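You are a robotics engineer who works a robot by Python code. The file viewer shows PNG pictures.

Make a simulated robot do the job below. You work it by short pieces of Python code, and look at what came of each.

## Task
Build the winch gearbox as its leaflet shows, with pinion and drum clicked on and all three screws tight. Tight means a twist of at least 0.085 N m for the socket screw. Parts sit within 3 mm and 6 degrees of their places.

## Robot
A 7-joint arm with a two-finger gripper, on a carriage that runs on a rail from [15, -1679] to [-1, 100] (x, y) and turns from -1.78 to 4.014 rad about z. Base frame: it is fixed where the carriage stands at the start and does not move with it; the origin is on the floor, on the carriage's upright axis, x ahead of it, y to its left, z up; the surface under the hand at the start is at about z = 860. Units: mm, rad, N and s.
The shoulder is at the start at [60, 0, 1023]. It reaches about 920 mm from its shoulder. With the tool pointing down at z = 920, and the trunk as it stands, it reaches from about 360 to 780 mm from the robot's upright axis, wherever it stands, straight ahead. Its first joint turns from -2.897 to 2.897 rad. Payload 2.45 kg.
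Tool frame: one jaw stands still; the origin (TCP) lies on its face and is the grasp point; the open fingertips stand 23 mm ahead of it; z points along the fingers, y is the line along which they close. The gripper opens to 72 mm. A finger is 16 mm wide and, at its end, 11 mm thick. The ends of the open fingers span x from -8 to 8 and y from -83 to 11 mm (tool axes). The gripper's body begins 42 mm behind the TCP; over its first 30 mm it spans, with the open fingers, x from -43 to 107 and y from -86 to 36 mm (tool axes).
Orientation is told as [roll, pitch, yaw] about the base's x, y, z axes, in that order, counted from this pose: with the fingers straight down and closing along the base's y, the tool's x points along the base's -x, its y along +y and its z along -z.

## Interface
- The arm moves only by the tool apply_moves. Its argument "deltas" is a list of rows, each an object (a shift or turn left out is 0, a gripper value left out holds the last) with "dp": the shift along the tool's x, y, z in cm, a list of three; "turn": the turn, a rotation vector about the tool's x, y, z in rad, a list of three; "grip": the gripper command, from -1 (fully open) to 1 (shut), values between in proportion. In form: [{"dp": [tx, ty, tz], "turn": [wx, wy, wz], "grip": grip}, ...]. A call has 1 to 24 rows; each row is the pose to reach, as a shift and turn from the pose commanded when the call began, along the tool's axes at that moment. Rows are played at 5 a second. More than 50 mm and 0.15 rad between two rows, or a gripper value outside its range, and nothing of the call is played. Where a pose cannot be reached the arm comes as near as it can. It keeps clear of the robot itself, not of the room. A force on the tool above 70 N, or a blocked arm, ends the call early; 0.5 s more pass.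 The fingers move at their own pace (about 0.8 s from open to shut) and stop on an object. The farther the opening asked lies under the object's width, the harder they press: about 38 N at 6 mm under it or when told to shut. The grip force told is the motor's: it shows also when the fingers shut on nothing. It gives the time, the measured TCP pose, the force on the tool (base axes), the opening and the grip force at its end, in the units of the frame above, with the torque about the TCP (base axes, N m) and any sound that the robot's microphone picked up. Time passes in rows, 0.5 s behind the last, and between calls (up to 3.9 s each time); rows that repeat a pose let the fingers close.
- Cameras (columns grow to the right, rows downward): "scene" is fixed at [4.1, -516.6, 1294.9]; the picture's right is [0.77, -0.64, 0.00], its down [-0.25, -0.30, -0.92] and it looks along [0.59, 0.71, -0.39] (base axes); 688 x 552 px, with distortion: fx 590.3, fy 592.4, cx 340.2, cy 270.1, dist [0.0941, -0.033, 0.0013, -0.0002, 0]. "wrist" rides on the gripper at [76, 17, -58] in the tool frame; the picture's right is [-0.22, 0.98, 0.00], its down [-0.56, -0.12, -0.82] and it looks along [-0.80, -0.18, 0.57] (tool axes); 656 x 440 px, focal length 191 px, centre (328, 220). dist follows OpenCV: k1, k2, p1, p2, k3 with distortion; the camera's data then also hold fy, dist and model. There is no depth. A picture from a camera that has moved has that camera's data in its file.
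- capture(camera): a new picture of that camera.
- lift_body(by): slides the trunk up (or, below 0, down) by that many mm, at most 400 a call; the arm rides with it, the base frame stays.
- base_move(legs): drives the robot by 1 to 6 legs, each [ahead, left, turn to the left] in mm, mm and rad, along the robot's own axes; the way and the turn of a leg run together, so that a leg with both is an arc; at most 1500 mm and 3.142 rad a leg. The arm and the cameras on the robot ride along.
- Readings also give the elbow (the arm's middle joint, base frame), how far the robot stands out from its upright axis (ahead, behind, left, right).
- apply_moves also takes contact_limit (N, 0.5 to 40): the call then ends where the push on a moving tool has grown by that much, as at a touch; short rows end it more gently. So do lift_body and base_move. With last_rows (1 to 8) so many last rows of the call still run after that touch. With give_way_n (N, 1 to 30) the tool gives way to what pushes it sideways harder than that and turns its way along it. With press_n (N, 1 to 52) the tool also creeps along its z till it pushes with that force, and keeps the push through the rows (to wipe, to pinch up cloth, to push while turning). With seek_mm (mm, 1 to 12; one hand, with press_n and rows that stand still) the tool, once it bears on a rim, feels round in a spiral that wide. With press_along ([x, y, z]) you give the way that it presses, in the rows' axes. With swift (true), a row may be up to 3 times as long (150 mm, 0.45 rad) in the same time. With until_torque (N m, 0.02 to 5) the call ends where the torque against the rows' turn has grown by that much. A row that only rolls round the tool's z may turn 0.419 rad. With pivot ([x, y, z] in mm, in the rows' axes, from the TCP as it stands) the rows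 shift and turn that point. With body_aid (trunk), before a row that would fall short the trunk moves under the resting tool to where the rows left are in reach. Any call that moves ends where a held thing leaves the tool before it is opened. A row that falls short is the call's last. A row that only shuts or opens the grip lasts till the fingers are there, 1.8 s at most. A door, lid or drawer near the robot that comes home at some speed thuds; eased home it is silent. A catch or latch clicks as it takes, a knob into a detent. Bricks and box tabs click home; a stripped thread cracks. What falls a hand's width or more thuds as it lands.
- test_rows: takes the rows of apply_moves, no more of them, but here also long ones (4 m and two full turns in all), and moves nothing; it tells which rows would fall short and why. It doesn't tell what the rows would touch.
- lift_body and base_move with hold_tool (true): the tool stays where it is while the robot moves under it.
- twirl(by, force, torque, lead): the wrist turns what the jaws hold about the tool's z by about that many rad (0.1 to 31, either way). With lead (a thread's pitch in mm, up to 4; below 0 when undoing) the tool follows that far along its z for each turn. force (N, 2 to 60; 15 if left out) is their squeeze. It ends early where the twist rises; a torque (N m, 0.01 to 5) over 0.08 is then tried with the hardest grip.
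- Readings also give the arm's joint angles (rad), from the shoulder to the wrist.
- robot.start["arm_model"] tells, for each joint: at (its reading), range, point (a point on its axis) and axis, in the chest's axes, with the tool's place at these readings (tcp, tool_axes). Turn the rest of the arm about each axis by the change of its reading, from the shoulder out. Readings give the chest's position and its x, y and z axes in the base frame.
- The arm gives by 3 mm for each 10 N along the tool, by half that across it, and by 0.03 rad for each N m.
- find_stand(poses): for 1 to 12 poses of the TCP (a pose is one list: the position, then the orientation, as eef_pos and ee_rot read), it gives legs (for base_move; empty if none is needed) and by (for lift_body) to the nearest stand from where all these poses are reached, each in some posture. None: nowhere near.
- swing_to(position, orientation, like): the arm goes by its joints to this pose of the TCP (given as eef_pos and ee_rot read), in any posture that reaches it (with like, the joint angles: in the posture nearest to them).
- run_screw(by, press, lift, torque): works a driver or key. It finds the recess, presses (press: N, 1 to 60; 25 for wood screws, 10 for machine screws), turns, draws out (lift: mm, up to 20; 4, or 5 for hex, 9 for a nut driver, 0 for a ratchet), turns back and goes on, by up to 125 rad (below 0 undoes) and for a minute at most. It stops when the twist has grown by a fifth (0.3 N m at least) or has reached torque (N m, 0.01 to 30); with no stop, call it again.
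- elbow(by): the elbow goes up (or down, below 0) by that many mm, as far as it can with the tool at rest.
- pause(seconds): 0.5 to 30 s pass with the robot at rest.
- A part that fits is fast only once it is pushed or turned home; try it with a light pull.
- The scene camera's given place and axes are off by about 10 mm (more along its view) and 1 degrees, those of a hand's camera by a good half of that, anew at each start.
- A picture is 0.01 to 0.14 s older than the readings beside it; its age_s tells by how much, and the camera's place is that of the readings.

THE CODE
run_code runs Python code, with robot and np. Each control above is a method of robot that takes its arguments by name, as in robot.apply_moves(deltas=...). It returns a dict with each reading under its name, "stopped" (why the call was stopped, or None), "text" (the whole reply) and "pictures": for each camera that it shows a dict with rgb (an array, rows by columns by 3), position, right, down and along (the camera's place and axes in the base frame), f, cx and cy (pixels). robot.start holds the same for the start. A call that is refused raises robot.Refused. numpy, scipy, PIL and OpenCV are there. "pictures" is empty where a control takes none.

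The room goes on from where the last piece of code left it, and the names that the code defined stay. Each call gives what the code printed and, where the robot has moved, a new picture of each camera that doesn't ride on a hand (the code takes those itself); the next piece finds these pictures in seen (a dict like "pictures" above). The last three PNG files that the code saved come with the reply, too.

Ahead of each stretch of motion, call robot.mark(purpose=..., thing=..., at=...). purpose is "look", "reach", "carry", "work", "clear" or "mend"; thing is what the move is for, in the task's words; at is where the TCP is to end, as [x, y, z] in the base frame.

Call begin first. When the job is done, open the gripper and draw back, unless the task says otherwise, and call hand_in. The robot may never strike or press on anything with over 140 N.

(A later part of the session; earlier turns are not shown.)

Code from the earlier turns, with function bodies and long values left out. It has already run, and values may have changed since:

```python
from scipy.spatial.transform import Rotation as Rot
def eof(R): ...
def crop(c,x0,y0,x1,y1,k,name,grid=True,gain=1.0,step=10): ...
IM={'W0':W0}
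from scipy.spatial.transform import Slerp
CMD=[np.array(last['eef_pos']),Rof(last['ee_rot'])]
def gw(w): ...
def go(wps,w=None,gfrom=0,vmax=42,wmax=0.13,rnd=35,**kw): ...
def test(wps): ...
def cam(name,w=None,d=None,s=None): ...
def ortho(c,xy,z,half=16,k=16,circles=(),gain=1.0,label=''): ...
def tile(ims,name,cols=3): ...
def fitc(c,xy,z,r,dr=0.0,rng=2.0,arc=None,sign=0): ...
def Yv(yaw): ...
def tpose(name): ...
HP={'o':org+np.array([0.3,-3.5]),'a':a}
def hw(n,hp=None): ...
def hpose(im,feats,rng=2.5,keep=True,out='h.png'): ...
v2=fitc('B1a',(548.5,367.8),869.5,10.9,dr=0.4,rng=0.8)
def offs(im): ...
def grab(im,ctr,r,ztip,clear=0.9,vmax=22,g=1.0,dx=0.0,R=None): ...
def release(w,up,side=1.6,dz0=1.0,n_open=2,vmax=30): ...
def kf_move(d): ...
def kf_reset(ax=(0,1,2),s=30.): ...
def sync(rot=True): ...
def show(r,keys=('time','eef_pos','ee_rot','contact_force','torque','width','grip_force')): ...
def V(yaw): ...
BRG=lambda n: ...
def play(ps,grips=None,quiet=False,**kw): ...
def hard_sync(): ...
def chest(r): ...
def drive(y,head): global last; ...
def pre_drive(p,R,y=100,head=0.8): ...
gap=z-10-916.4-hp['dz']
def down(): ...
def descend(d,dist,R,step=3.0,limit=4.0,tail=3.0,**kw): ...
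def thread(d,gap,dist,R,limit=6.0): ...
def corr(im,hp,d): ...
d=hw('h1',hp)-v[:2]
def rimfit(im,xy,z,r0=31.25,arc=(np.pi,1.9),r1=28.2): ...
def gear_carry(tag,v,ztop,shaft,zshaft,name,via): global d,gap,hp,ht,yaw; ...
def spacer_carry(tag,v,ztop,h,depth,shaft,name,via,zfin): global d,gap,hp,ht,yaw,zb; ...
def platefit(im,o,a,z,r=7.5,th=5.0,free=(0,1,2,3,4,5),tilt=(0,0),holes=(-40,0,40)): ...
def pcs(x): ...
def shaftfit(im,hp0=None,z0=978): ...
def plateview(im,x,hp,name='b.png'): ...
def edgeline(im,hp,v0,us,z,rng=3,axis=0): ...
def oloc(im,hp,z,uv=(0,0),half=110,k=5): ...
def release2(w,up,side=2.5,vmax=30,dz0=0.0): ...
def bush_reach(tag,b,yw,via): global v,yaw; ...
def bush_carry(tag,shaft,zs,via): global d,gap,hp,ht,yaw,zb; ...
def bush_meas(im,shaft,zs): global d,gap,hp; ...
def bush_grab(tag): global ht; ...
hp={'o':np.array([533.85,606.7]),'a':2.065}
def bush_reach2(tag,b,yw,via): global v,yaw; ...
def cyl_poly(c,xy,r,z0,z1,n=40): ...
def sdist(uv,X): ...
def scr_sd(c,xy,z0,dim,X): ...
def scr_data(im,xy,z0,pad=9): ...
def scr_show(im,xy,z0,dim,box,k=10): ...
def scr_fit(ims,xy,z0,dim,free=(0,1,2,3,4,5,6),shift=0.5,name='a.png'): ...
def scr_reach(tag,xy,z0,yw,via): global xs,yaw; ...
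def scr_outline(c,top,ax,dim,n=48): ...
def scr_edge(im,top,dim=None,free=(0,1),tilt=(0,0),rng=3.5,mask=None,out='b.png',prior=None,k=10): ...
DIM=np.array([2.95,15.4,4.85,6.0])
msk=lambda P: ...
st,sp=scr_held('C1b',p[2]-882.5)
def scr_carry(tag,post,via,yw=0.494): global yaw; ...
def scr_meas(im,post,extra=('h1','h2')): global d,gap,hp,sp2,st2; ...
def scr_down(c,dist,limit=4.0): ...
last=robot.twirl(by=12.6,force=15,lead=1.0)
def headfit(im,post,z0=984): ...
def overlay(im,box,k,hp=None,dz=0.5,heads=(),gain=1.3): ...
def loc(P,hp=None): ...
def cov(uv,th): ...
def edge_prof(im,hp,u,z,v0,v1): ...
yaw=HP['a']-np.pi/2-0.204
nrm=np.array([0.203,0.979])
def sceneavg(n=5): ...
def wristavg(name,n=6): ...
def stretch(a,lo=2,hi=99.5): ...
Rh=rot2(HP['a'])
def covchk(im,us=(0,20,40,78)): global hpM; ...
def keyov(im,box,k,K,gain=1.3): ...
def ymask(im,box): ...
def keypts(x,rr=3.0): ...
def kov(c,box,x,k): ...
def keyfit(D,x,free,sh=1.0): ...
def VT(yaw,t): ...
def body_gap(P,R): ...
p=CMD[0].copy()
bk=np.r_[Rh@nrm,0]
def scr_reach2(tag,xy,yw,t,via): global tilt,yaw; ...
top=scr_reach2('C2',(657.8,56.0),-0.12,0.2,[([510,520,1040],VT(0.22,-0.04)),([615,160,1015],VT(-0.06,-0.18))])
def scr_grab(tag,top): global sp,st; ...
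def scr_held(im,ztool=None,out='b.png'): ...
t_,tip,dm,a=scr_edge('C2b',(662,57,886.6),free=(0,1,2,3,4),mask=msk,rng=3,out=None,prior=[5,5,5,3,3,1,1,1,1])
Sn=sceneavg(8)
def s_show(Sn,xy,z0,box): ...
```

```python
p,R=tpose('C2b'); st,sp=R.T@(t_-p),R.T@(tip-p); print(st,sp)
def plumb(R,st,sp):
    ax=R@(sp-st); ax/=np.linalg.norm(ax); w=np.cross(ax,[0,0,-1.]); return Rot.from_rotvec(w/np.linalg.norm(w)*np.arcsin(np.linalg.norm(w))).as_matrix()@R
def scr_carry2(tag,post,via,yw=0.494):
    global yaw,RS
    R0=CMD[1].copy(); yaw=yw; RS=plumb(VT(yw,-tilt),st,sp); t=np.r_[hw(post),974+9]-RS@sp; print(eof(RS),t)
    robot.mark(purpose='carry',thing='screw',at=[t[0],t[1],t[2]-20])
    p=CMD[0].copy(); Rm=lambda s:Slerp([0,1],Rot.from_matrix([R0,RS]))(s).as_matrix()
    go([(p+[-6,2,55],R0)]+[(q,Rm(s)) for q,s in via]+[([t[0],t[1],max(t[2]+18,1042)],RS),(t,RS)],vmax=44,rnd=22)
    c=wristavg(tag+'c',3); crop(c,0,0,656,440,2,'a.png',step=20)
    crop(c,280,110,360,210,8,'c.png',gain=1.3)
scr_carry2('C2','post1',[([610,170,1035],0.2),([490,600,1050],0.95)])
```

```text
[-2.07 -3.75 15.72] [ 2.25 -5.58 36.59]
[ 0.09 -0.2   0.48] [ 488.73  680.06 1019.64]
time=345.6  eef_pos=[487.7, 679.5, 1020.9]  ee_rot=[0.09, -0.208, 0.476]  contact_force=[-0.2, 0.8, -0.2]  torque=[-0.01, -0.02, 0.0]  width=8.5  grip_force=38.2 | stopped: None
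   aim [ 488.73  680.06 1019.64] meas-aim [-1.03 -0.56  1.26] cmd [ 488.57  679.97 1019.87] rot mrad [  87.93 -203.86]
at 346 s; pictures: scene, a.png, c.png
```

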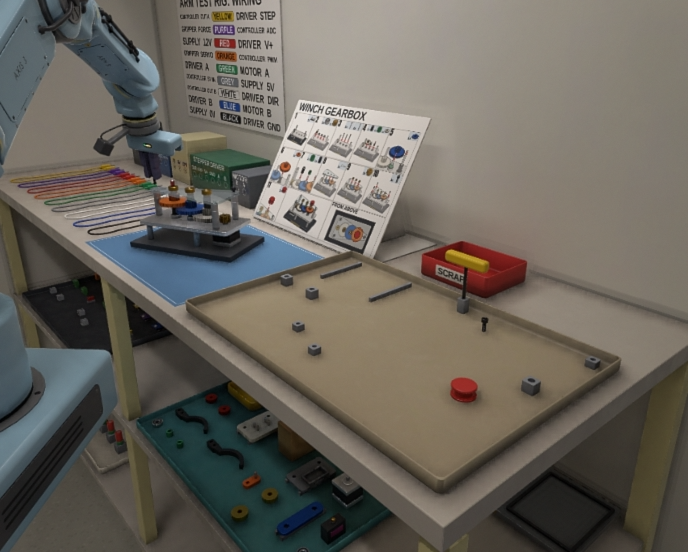

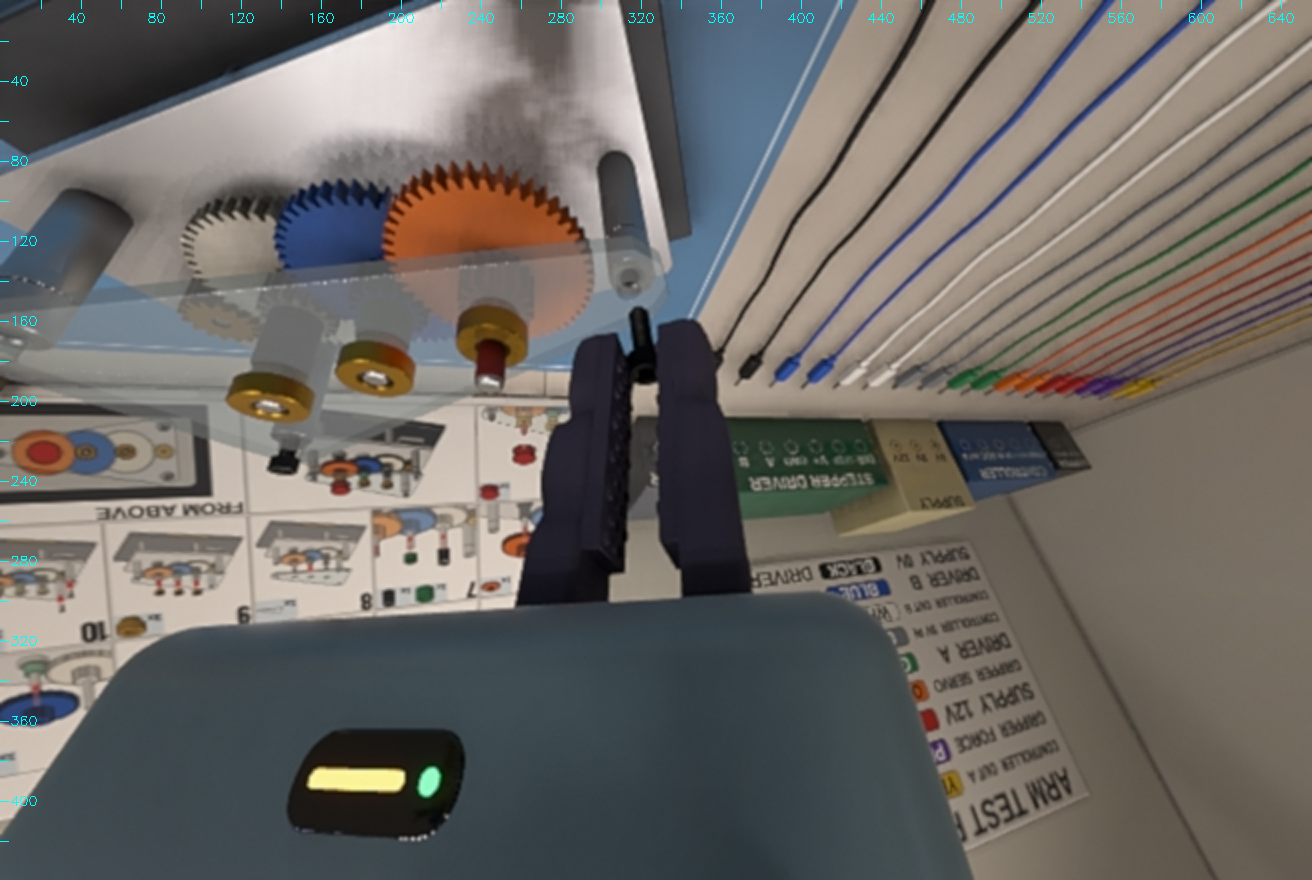

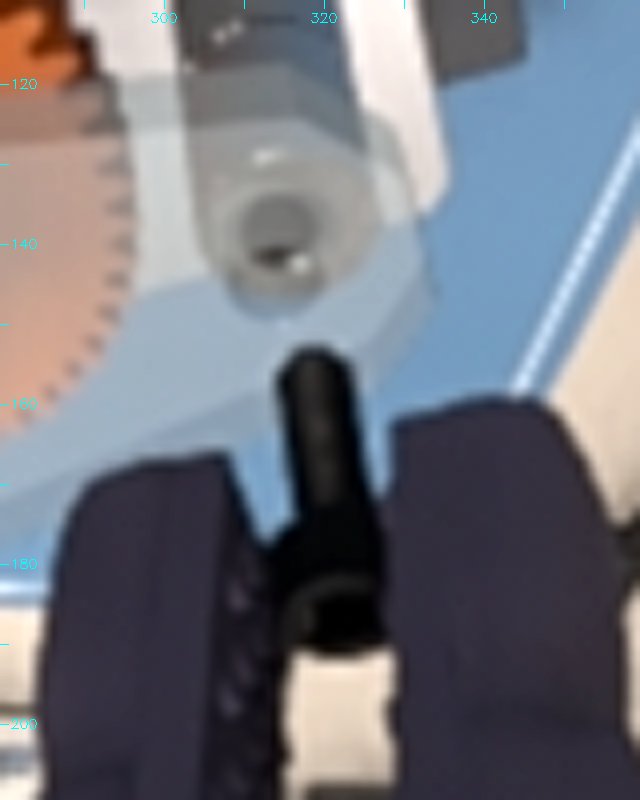

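```python
def scr_meas2(im,post,feats):
    global hp,d,gap,st2,sp2,v1,v2
    st2,sp2=scr_held(im,out='c.png'); p,R=tpose(im); tip=p+R@sp2
    hp=hpose(im,[(post,968.3,6.8,{})]+feats,keep=False,rng=2.5,out='h.png')
    dz=hp['dz']; q=hw(post,hp)
    v1=fitc(im,q,968.3+dz,6.8,dr=0.3,rng=1.5); v2=fitc(im,q,973.5+dz,3.6,rng=1.8,arc=(0,2.0)); v3=fitc(im,q,968.3+dz,3.0,dr=0.4,rng=1.0,arc=(np.pi,2))
    print('post',v1,'cover top',v2,'post hole',v3,'tip',tip,'top',p+R@st2)
    gap=tip[2]-973.5-dz; print('d post',v1[:2]-tip[:2],'d cover',v2[:2]-tip[:2],'gap',gap,'offs',offs(im))
    tile([np.clip((ortho(im,q,968.3+dz,14,24,cs,gain=1.0).astype(float)-70)*2,0,255).astype(np.uint8) for cs in ([],[v1,v3,(*v2,973.5+dz)])],'b.png')
FB={'arc':(np.pi,1.3)}
scr_meas2('C2c','post1',[('post1',916.4,6.8,FB),('post2',916.4,6.8,FB),('h3',981.3,9.8,{'arc':(0,2.5)})])
```

```text
C2c top [ 493.3   680.62 1006.08] tip [493.6  680.66 984.68] dim [ 2.95 15.4   4.85  6.  ] rms 0.15 48
tool: top [-2.04 -3.63 15.72] tip [ 2.1  -5.6  36.62]
housing [533.92 606.79] a 2.0646 dz 0.83 change [ 0.02 -0.26] 0.0006 res [ 1.88  0.52 -0.97 -0.91  0.28 -0.29 -1.19  0.67]
post [492.35 679.22   6.44] cover top [495.75 679.56   3.6 ] post hole [495.17 680.24   2.99] tip [493.6  680.66 984.68] top [ 493.3   680.62 1006.08]
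d post [-1.25 -1.44] d cover [ 2.15 -1.09] gap 10.35471265528091 offs [-0.99  0.19  1.43]
at 346 s; pictures: c.png, h.png, b.png
```

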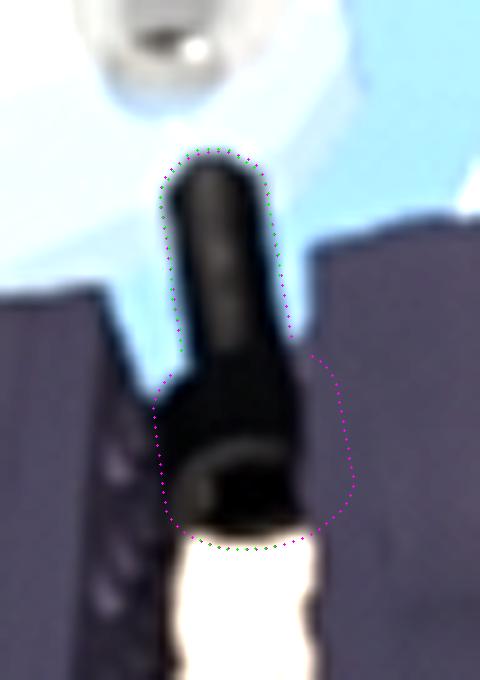

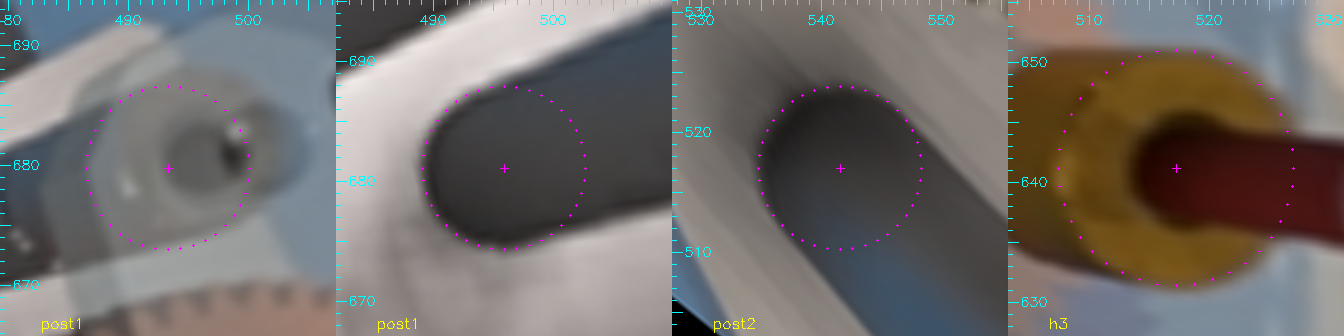

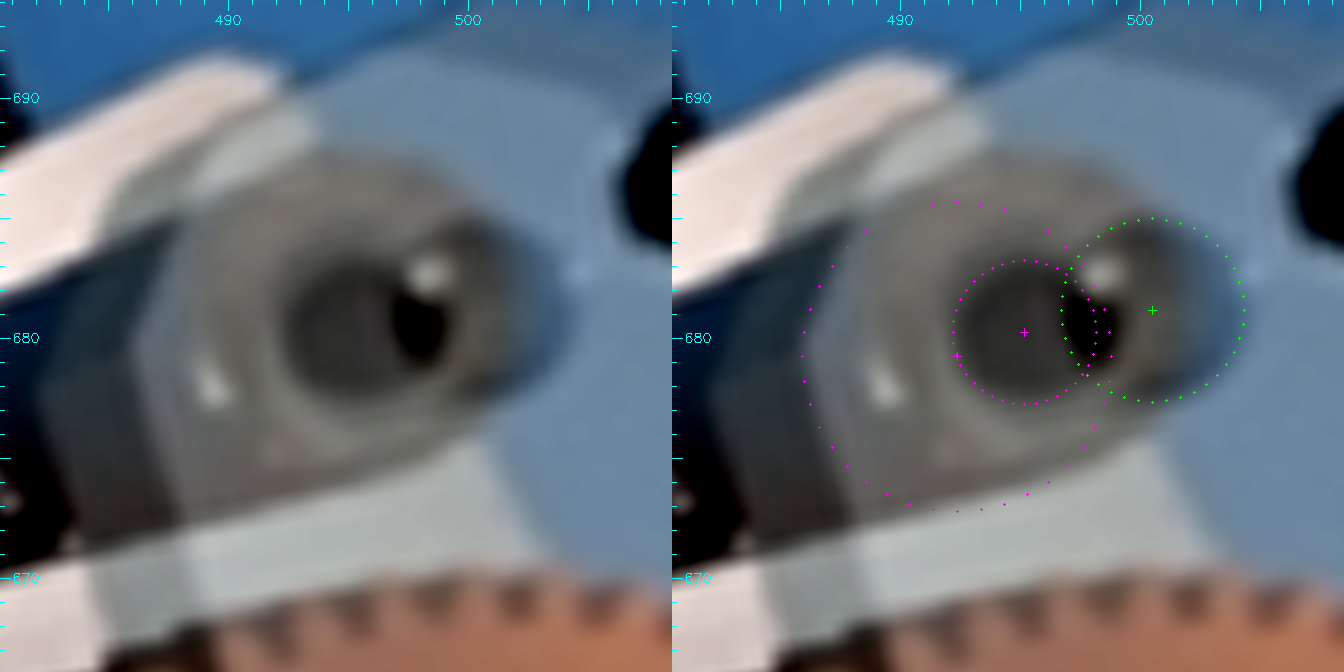

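```python
p=CMD[0].copy(); c=np.array([0.9,-0.5])
play([(p+[c[0]*.6,c[1]*.6,-3],RS),(p+[c[0],c[1],-6],RS),(p+[c[0],c[1],-7.2],RS)])
wristavg('C2d',4)
def hole_meas(im,post,guess,dz):
    p,R=tpose(im); tip=p+R@sp2
    v3=fitc(im,guess,968.3+dz,3.0,dr=0.3,rng=1.5,arc=(np.pi,1.8)); v0=fitc(im,guess,916.4+dz,6.6,rng=2,**FB)
    print('post hole',v3,'foot',v0,'tip',tip,'offs',offs(im))
    tile([np.clip((ortho(im,guess,968.3+dz,14,24,cs,gain=1.0).astype(float)-70)*2,0,255).astype(np.uint8) for cs in ([],[v3,(*tip[:2],3.0),(*tip[:2],3.6,973.5+dz),(*tip[:2],6.7)])],'b.png')
hole_meas('C2d','post1',np.array([495,680.5]),0.7)
```

```text
time=346.4  eef_pos=[490.0, 679.0, 1013.1]  ee_rot=[0.09, -0.208, 0.476]  contact_force=[-0.5, -0.1, 0.2]  torque=[0.01, 0.0, -0.03]  width=8.5  grip_force=37.8 | stopped: None
   aim [ 489.47  679.47 1012.67] meas-aim [ 0.53 -0.47  0.43] cmd [ 489.54  679.4  1012.76] rot mrad [  87.83 -203.79]
post hole [495.43 679.71   3.05] foot [495.25 680.55   6.6 ] tip [494.94 679.83 976.41] offs [-0.59 -0.07  0.26]
at 346 s; pictures: scene, b.png
```

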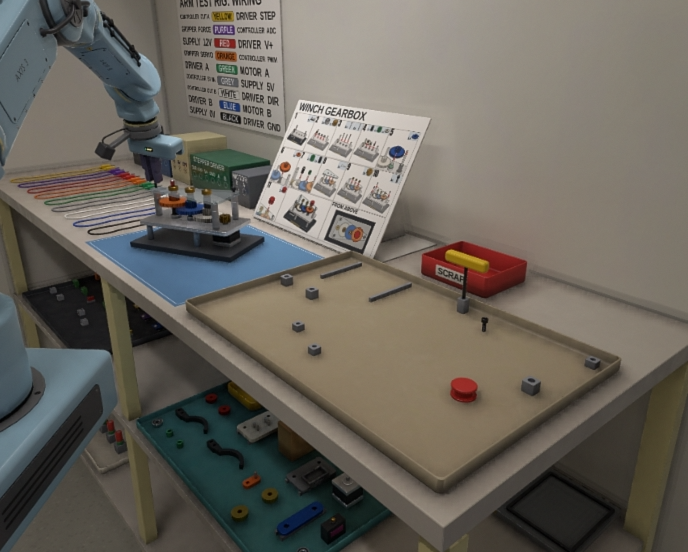

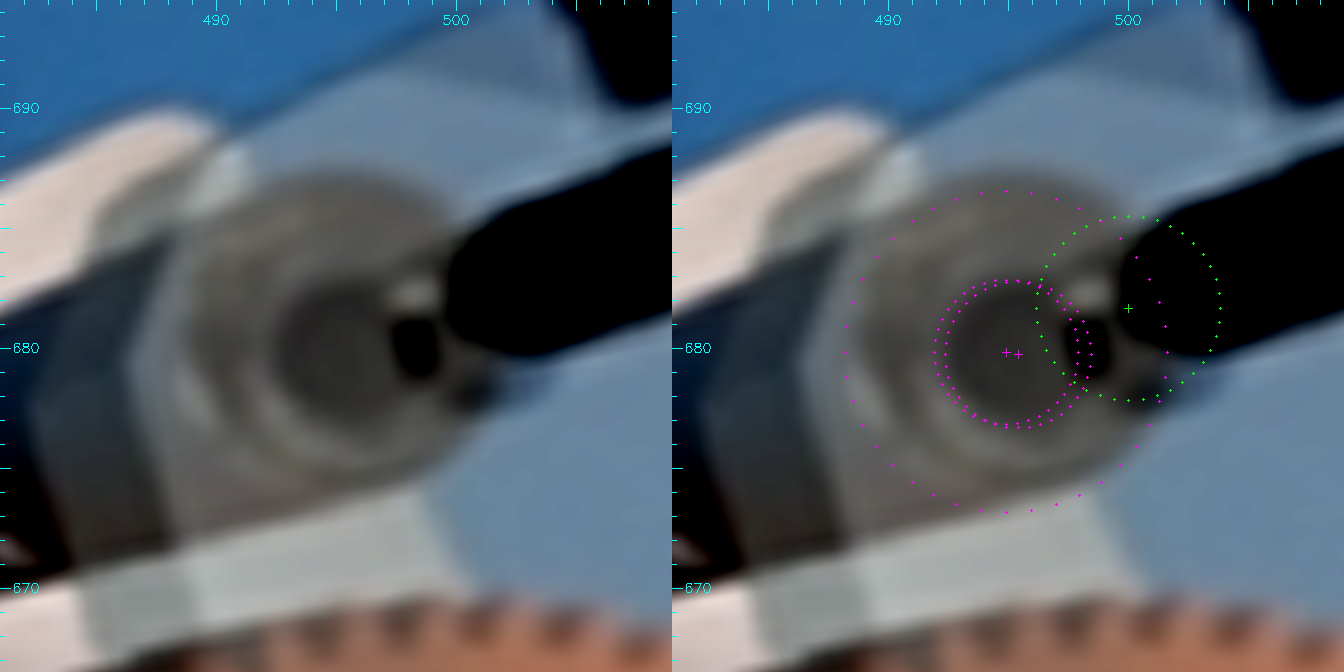

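```python
cs=np.array([[x_,y_,23] for x_ in(-8,8) for y_ in(11,0,-8.5,-19.5)]); print('fingertip above tip',((cs-sp2)@RS.T)[:,2])
p=CMD[0].copy()
path=[(0.2,0,-0.8),(0.35,-0.05,-2.5),(0.35,0,-4.3),(0.3,0.35,-5.8),(0.25,0.65,-7.3),(0.25,0.7,-9.2),(0.25,0.7,-11.0),(0.25,0.7,-12.0)]
play([(p+q,RS) for q in np.array(path)],contact_limit=4)
wristavg('C2e',3); p,R=tpose('C2e'); print('tip',p+R@sp2)
crop(IM['C2e'],280,120,360,210,10,'b.png',gain=1.4)
```

```text
fingertip above tip [16.75 15.81 15.08 14.14 13.52 12.58 11.85 10.91]
time=348.8  eef_pos=[489.5, 680.5, 1000.8]  ee_rot=[0.083, -0.203, 0.476]  contact_force=[-1.2, -2.6, -0.3]  torque=[-0.07, 0.02, -0.04]  width=8.5  grip_force=37.5 | stopped: stopped in row 8: the force on the tool changed by as much as was asked; the commanded pose now lies on the row's line, as far along as the tool got
   aim [ 489.79  680.1  1000.81] meas-aim [-0.29  0.4  -0.01] cmd [ 489.77  680.13 1000.79] rot mrad [  87.51 -203.41]
tip [494.89 680.62 963.55]
at 349 s; pictures: scene, b.png
```

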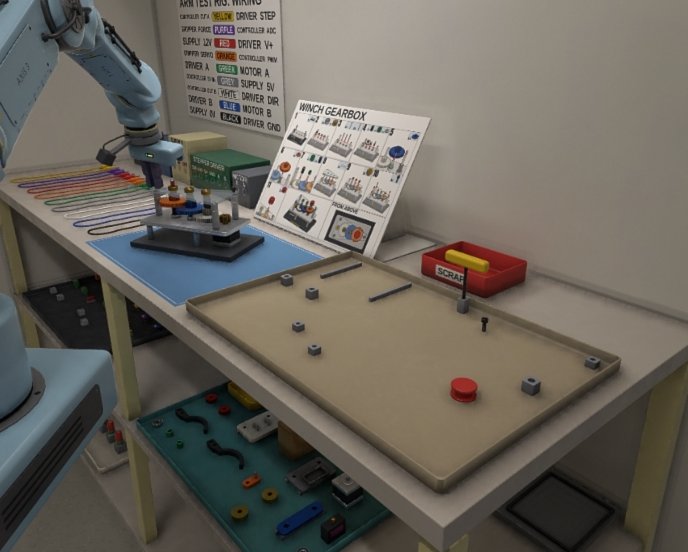

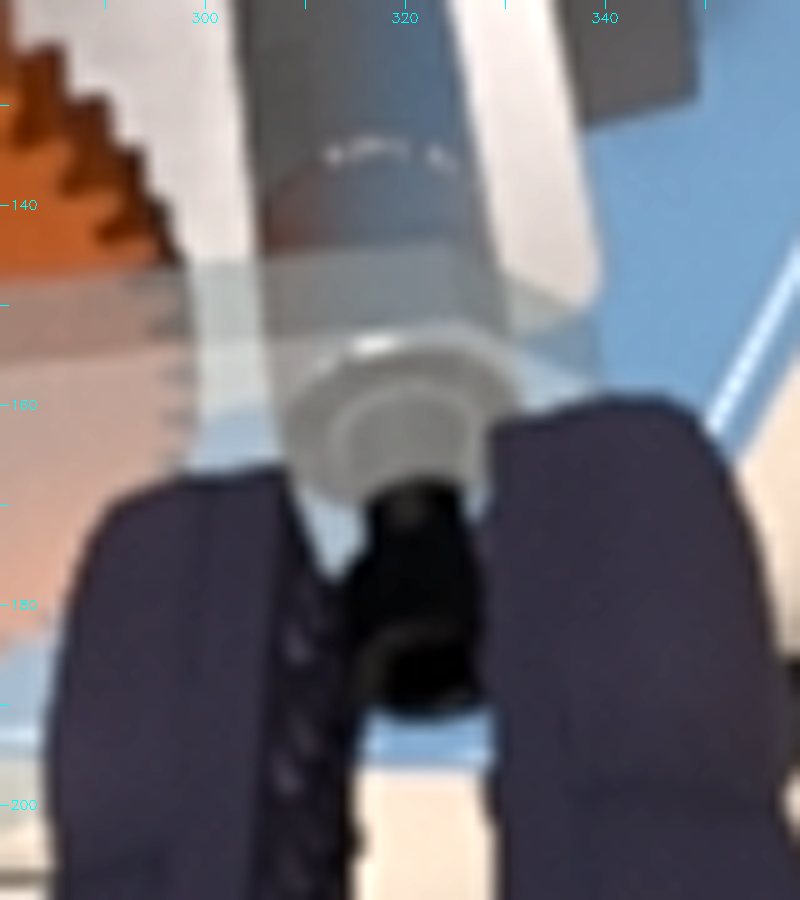

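```python
robot.mark(purpose='clear',thing='screw',at=(CMD[0]+[0,0,32]).tolist())
release(15,30,side=1.8,dz0=1.4)
wristavg('C2f',3)
top=scr_reach2('C3',(679.4,-36.1),0.55,0.26,[([520,590,1045],VT(0.5,-0.21)),([635,60,1020],VT(0.55,-0.26))])
crop(IM['C2f'],178,70,428,230,5,'c.png',gain=1.2)
```

```text
time=350.0  eef_pos=[488.2, 683.1, 1031.6]  ee_rot=[0.085, -0.201, 0.477]  contact_force=[0.1, 0.3, -0.6]  torque=[0.0, -0.04, 0.04]  width=14.6  grip_force=0.1 | stopped: None
   aim [ 488.92  681.71 1032.35] meas-aim [-0.72  1.39 -0.75] cmd [ 488.75  682.04 1031.95] rot mrad [  87.32 -203.23]
gap 14.257651459200325 9.93791349493116
time=354.2  eef_pos=[669.9, -31.4, 916.1]  ee_rot=[0.001, -0.256, 0.552]  contact_force=[0.6, -0.3, 0.3]  torque=[0.03, 0.0, 0.0]  width=18.6  grip_force=0.1 | stopped: None
   aim [669.92 -31.94 917.83] meas-aim [-0.02  0.54 -1.73] cmd [669.96 -31.81 917.12] rot mrad [   0.36 -259.8 ]
C3a top [680.04 -35.64 886.6 ] tip [680.04 -35.64 865.2 ] dim [ 2.95 15.4   4.85  6.  ] rms 0.16 100
[ 1.52 -8.49 30.83] [ 0.22  0.06 -0.31]
at 354 s; pictures: scene, a.png, b.png, c.png
```

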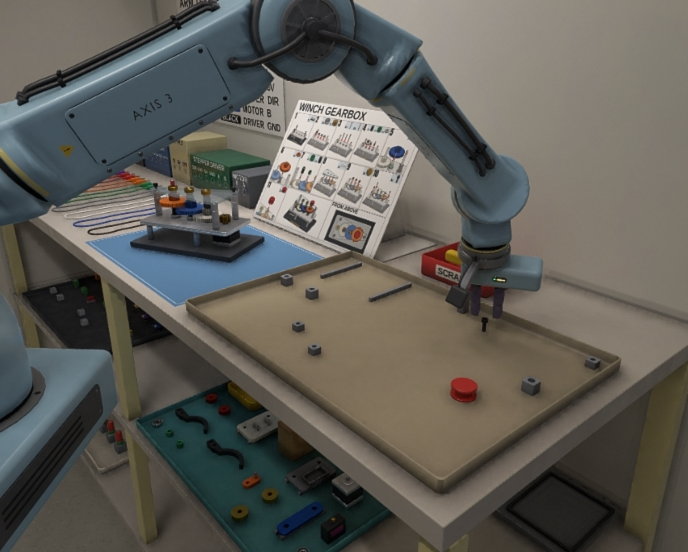

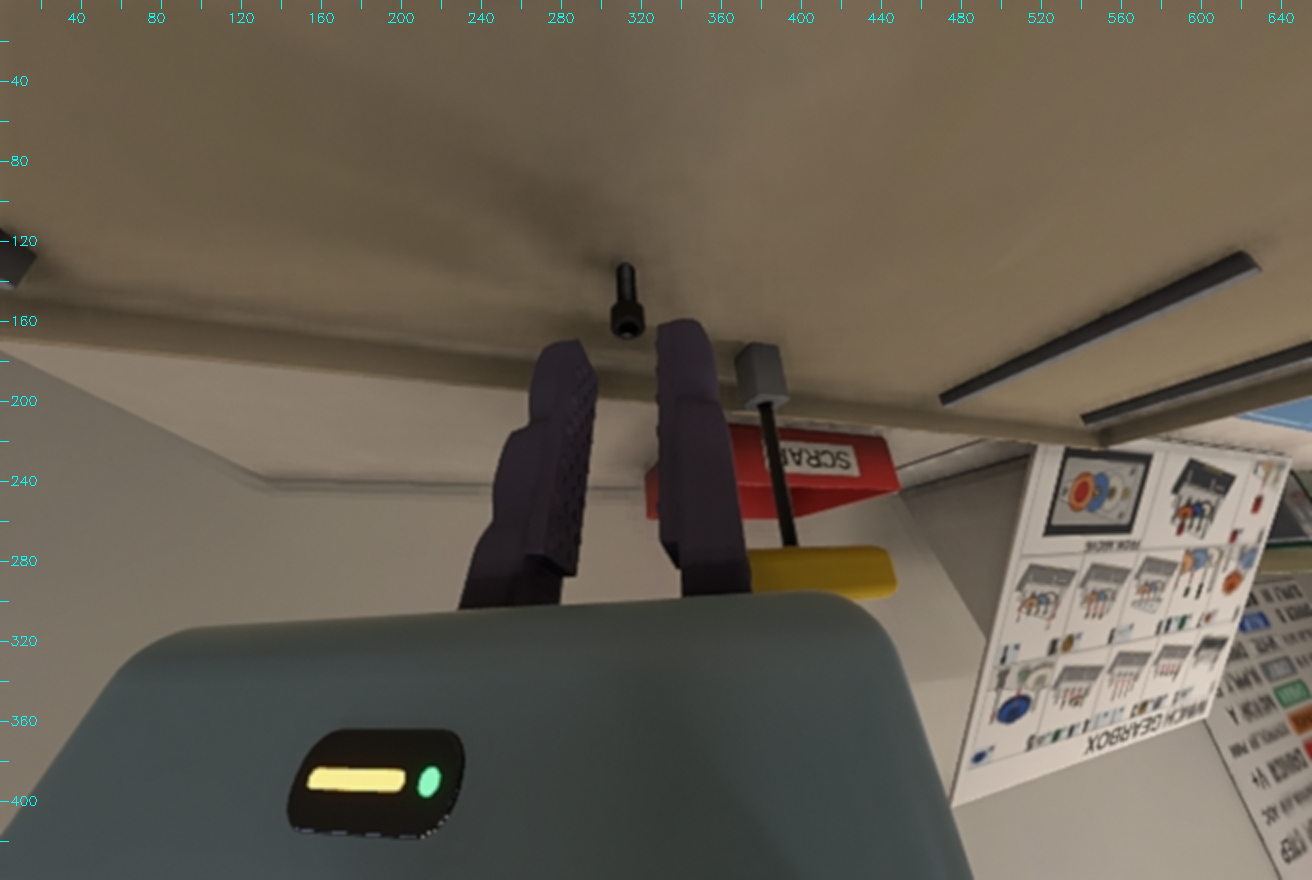

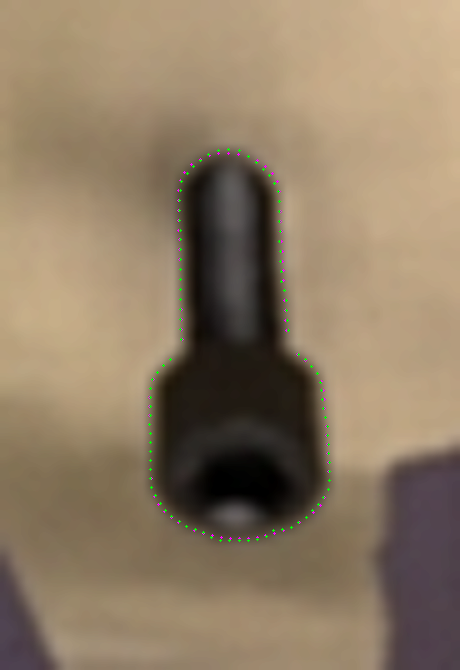

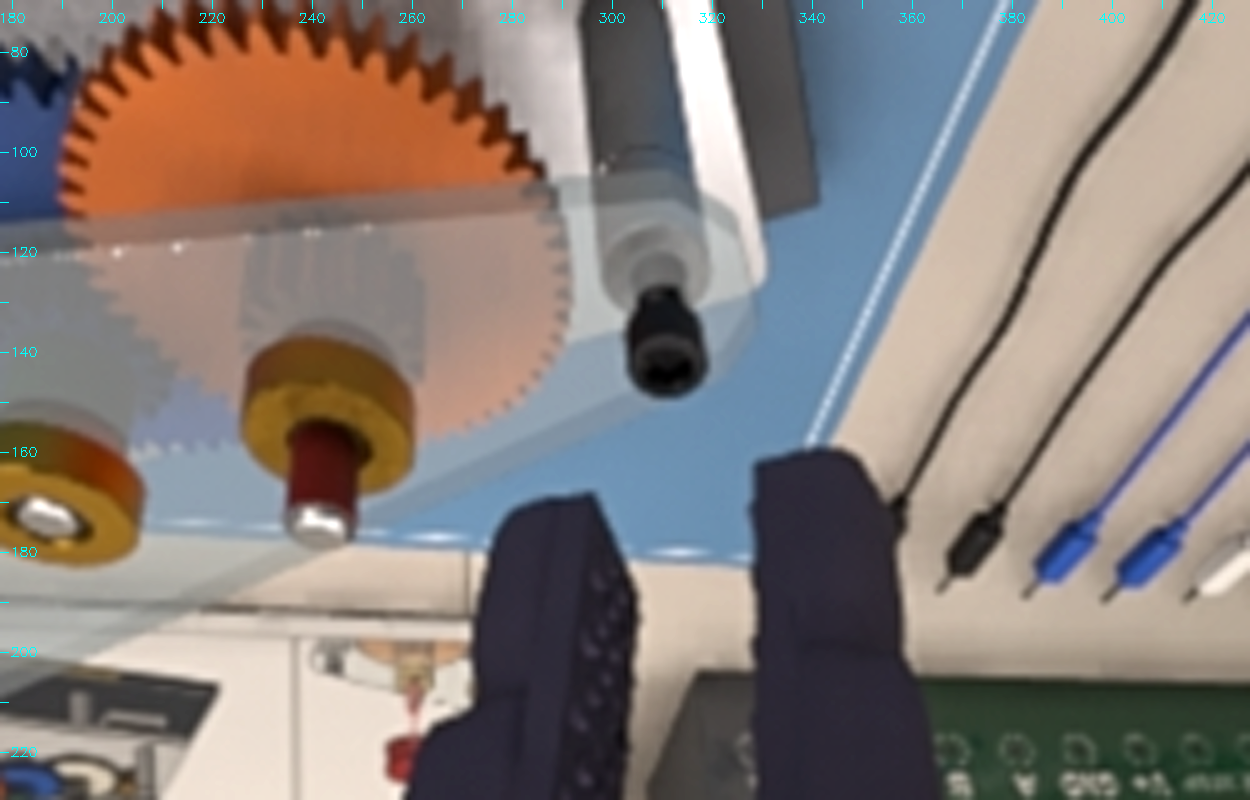

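```python
grab('C3a',top[:2],4.7,879.9,clear=1.4,R=VT(yaw,-tilt),vmax=12)
wristavg('C3b',4); p,R=tpose('C3b'); print(p,offs('C3b'))
g=p+R@np.array([-1.5,-4.4,16.]); g[2]=886.6
t_,tip,dm,a=scr_edge('C3b',g,free=(0,1,3,4),mask=msk,rng=3,out=None,prior=[5,5,5,1.5,1.5,1,1,1,1])
t2_,tip2,dm,b=scr_edge('C3b',t_,free=(0,1,2,3,4),mask=msk,rng=3,out=None,prior=[5,5,5,3,3,1,1,1,1])
Sn=sceneavg(8); box=(465,297,505,342)
tile([a,b,s_show(Sn,(679.4,-36.1),865.2,box),s_show(cam('S'),(679.4,-36.1),865.2,box)],'b.png',4)
```

```text
time=355.6  eef_pos=[672.5, -34.8, 901.9]  ee_rot=[0.003, -0.26, 0.549]  contact_force=[-0.4, -0.3, 0.4]  torque=[-0.01, 0.01, -0.04]  width=8.3  grip_force=38.0 | stopped: None
   > mean force: [0.01, -0.27, 0.29]
   aim [672.17 -34.54 902.44] meas-aim [ 0.33 -0.26 -0.54] cmd [672.24 -34.57 902.24] rot mrad [   0.19 -260.01]
[672.16 -34.3  902.14] [-0.08  0.27 -0.1 ]
C3b top [678.75 -34.7  886.6 ] tip [679.36 -35.78 865.24] dim [ 2.95 15.4   4.85  6.  ] rms 0.21 54
C3b top [679.53 -34.51 886.17] tip [679.78 -35.61 864.8 ] dim [ 2.95 15.4   4.85  6.  ] rms 0.18 54
at 356 s; pictures: scene
```

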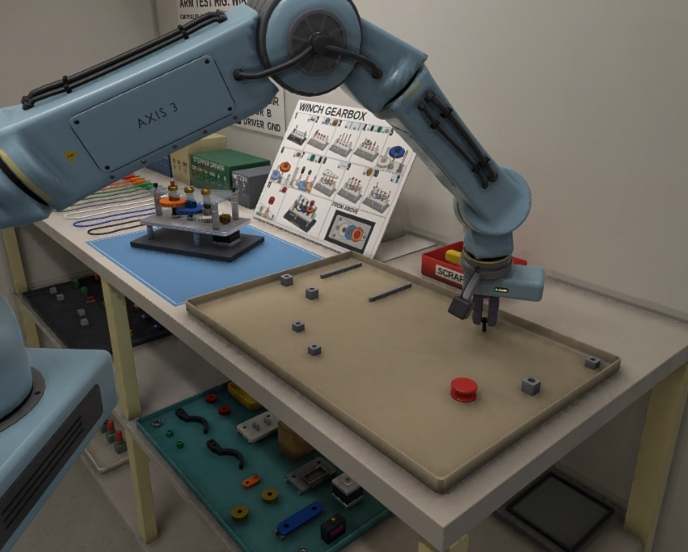

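```python
st,sp=R.T@((t_+t2_)/2-p),R.T@((tip+tip2)/2-p); print(st,sp)
scr_carry2('C3','post2',[([625,70,1030],0.2)])
st2,sp2=scr_held('C3c',out=None)
hp=hpose('C3c',[('post2',916.4,6.6,FB),('post2',968.3,3.1,{'arc':(np.pi,1.8)}),('h1',981.3,9.8,{'arc':(0,2.5)}),('h2',981.3,9.8,{'arc':(0,2.5)})],keep=False,rng=2.2,out='h.png')
hole_meas('C3c','post2',hw('post2',hp),hp['dz'])
```

```text
[-1.55 -3.94 16.71] [ 4.15 -5.14 37.3 ]
[ 0.06 -0.27  0.48] [ 534.32  517.64 1020.29]
time=359.5  eef_pos=[535.0, 516.9, 1020.9]  ee_rot=[0.061, -0.268, 0.475]  contact_force=[-0.5, 0.7, 0.0]  torque=[0.0, 0.01, -0.02]  width=8.3  grip_force=37.9 | stopped: None
   aim [ 534.32  517.64 1020.29] meas-aim [ 0.68 -0.74  0.61] cmd [ 534.46  517.53 1020.45] rot mrad [  58.25 -269.44]
C3c top [ 541.26  517.64 1004.63] tip [541.73 517.66 983.24] dim [ 2.95 15.4   4.85  6.  ] rms 0.21 53
tool: top [-1.28 -3.71 16.65] tip [ 3.98 -5.16 37.34]
housing [532.79 605.77] a 2.0536 dz 1.72 change [-1.11 -1.28] -0.0104 res [-0.39  0.18  0.44  0.05 -0.11 -0.06  0.06 -0.17]
post hole [538.9  516.54   3.39] foot [539.45 516.29   6.6 ] tip [541.73 517.66 983.24] offs [ 0.5  -0.11  0.08]
at 359 s; pictures: scene, c.png, h.png, b.png
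```

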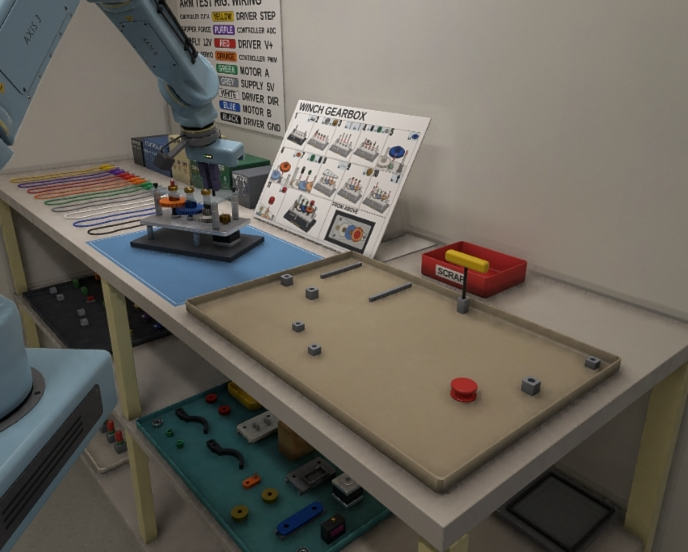

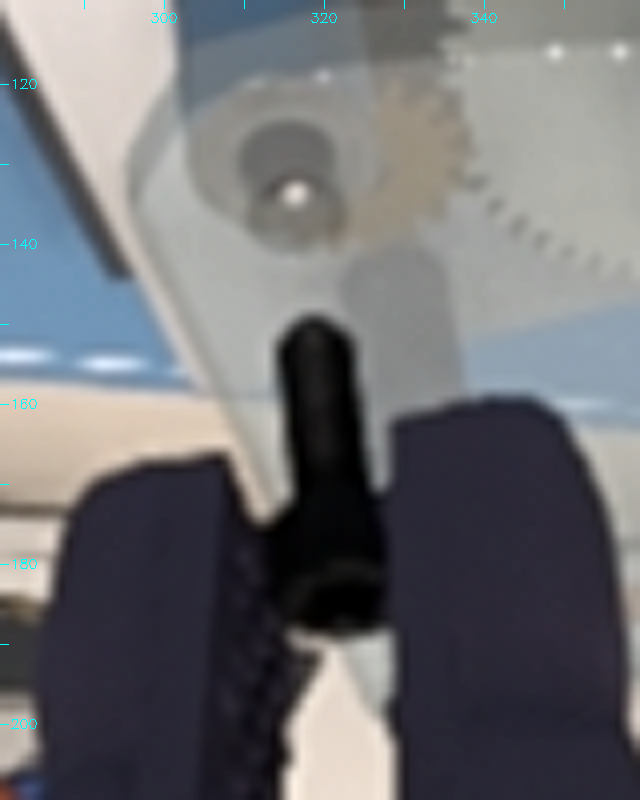

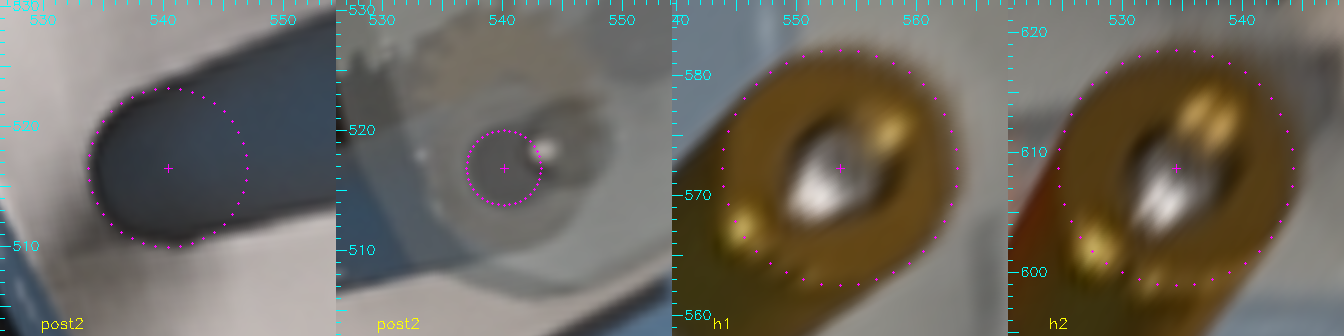

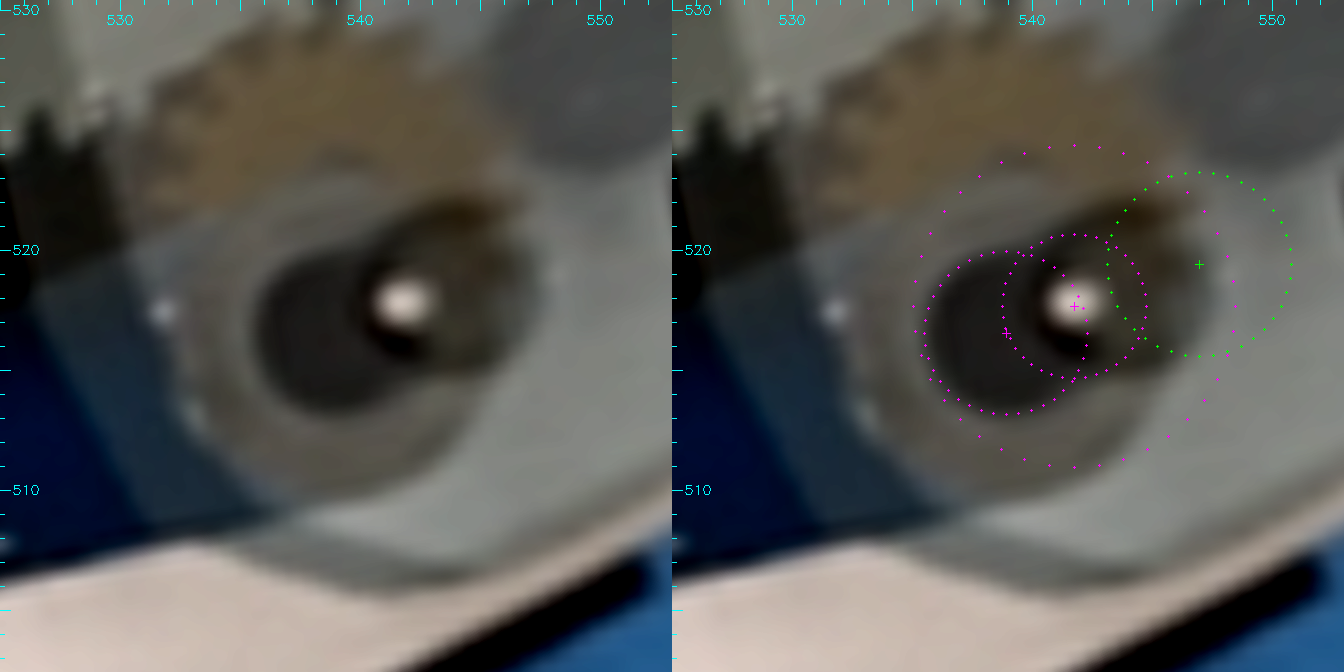

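```python
p=CMD[0].copy(); c=np.array([-1.9,-0.9])
play([(p+[c[0]*.6,c[1]*.6,-2.7],RS),(p+[c[0],c[1],-5.4],RS),(p+[c[0],c[1],-6.4],RS)])
wristavg('C3d',4)
hp=hpose('C3d',[('post2',916.4,6.6,FB),('post2',968.3,3.4,{'arc':(np.pi,1.8)}),('h1',981.3,9.8,{'arc':(0,2.5)}),('h2',981.3,9.8,{'arc':(0,2.5)})],keep=False,rng=2.2,out=None)
hole_meas('C3d','post2',hw('post2',hp),1.0)
print('fingertip above tip',((cs-sp2)@RS.T)[:,2])
```

```text
time=360.3  eef_pos=[532.0, 516.4, 1013.4]  ee_rot=[0.059, -0.269, 0.477]  contact_force=[0.4, -0.3, -0.8]  torque=[0.0, 0.0, 0.03]  width=8.3  grip_force=37.8 | stopped: None
   aim [ 532.56  516.63 1014.05] meas-aim [-0.56 -0.23 -0.65] cmd [ 532.48  516.6  1013.93] rot mrad [  58.07 -269.5 ]
housing [532.38 606.01] a 2.0563 dz 0.89 change [-1.52 -1.04] -0.0077 res [-0.21  0.21  0.18 -0.05  0.12 -0.07 -0.08 -0.09]
post hole [538.56 516.7    3.39] foot [539.01 516.49   6.6 ] tip [538.75 516.66 976.37] offs [-0.5  -0.17 -0.27]
fingertip above tip [17.9  17.28 16.81 16.19 13.64 13.02 12.55 11.93]
at 360 s; pictures: scene, b.png
```

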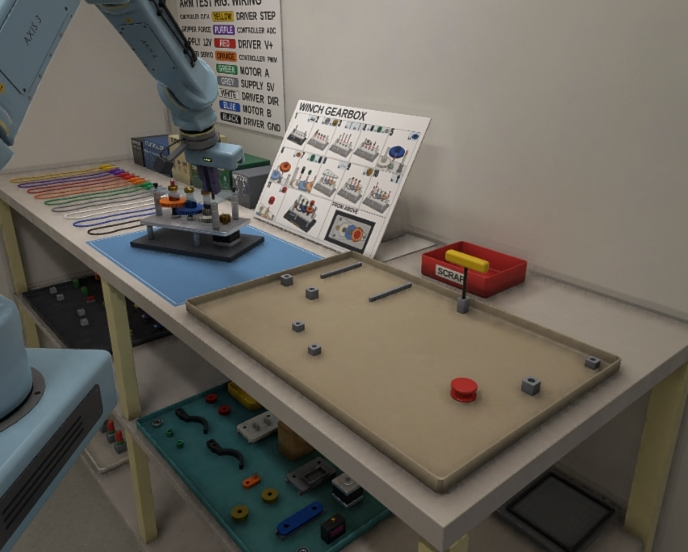

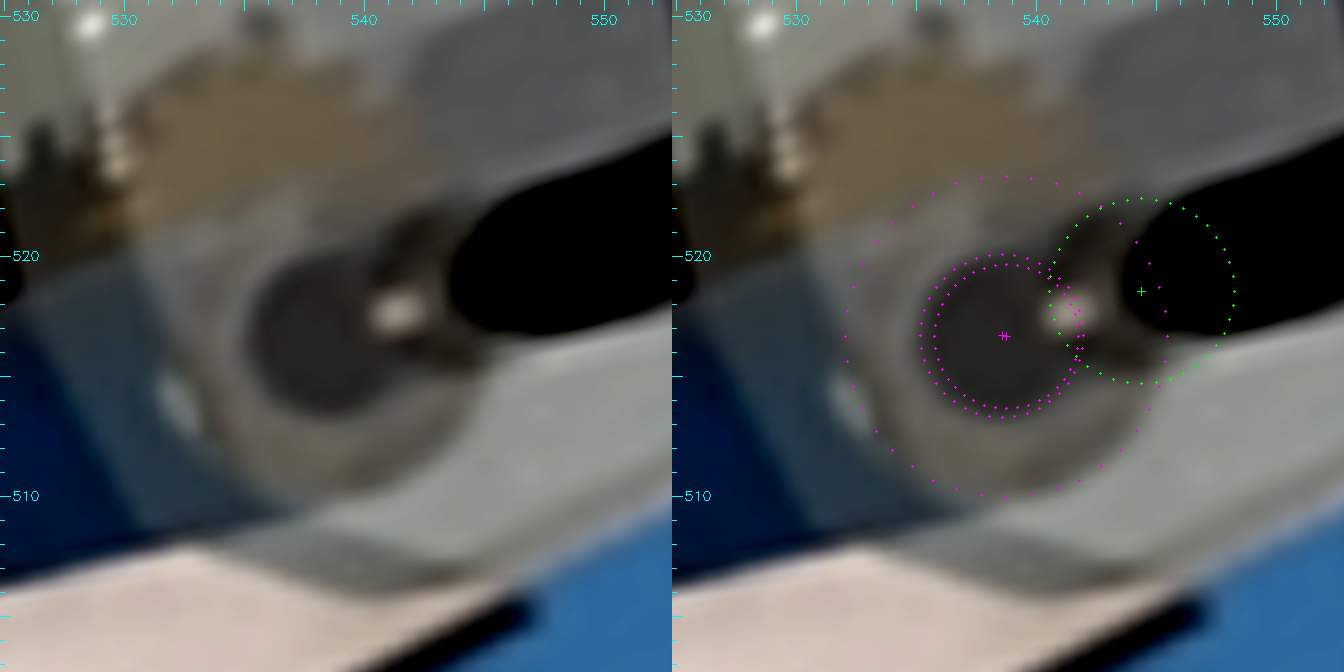

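```python
p=CMD[0].copy()
play([(p+[-0.15,0,-z],RS) for z in (0.8,2.6,4.6,6.6,8.6,10.6,12.0,13.0)],contact_limit=4)
wristavg('C3e',3); p,R=tpose('C3e'); print('tip',p+R@sp2)
crop(IM['C3e'],280,120,360,210,10,'b.png',gain=1.4)
```

```text
time=362.4  eef_pos=[532.9, 516.3, 1001.1]  ee_rot=[0.06, -0.272, 0.476]  contact_force=[2.6, 1.2, 0.5]  torque=[0.03, -0.05, 0.02]  width=8.3  grip_force=37.7 | stopped: None
   aim [ 532.33  516.6  1000.93] meas-aim [ 0.57 -0.3   0.17] cmd [ 532.36  516.59 1000.95] rot mrad [  58.1 -269.6]
tip [539.59 516.99 963.81]
at 362 s; pictures: scene, b.png
```

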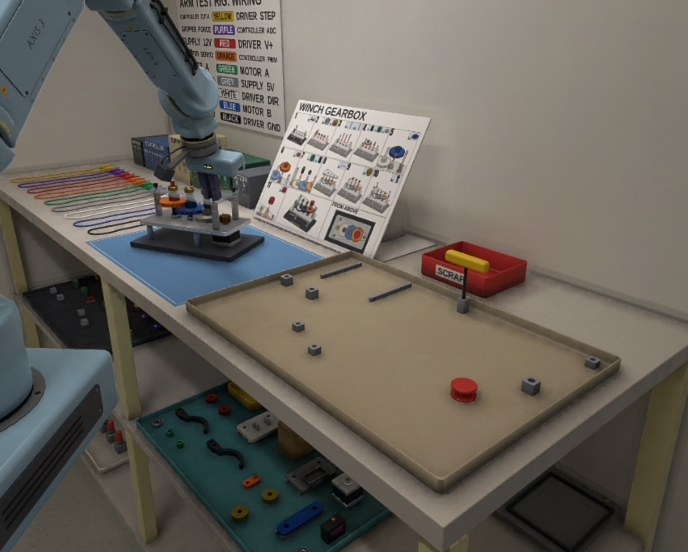

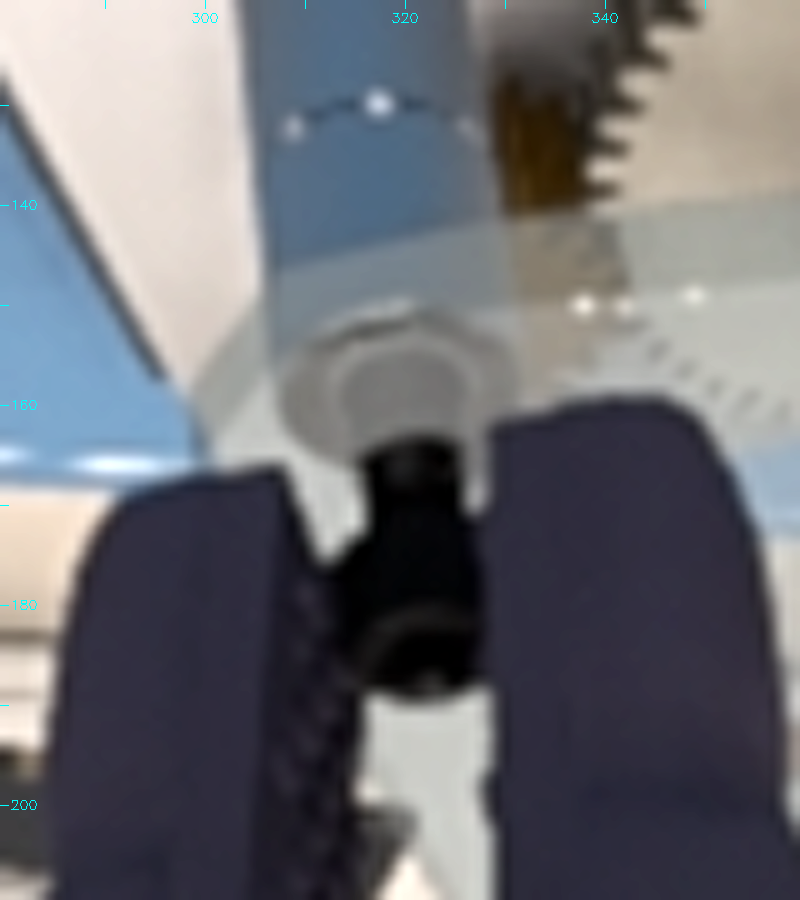

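```python
HP.update({'o':np.array([533.3,606.6]),'a':2.058})
print({n:hw(n).round(1) for n in ('post1','post2','post3')})
for n in ('post1','post3'):
    for z in (1066,1074):
        t=np.r_[hw(n),z]
        print(n,z); test([(np.r_[hw(n)-[15,15],z],V(0.5))]+[(t+Yv(y_)*7.5,V(y_)) for y_ in (1.59,0.8,0,-0.8,-1.6,-2.4)])
test([([600,300,1040],V(1.0)),([700,28,994],V(1.59)),([700,28,940],V(1.59))])
```

```text
{'post1': array([494.3, 680.2]), 'post2': array([539.9, 517.3]), 'post3': array([603.5, 551. ])}
post1 1066
every row is in reach
post1 1074
every row is in reach
post3 1066
every row is in reach
post3 1074
every row is in reach
every row is in reach
at 362 s; pictures: scene
```

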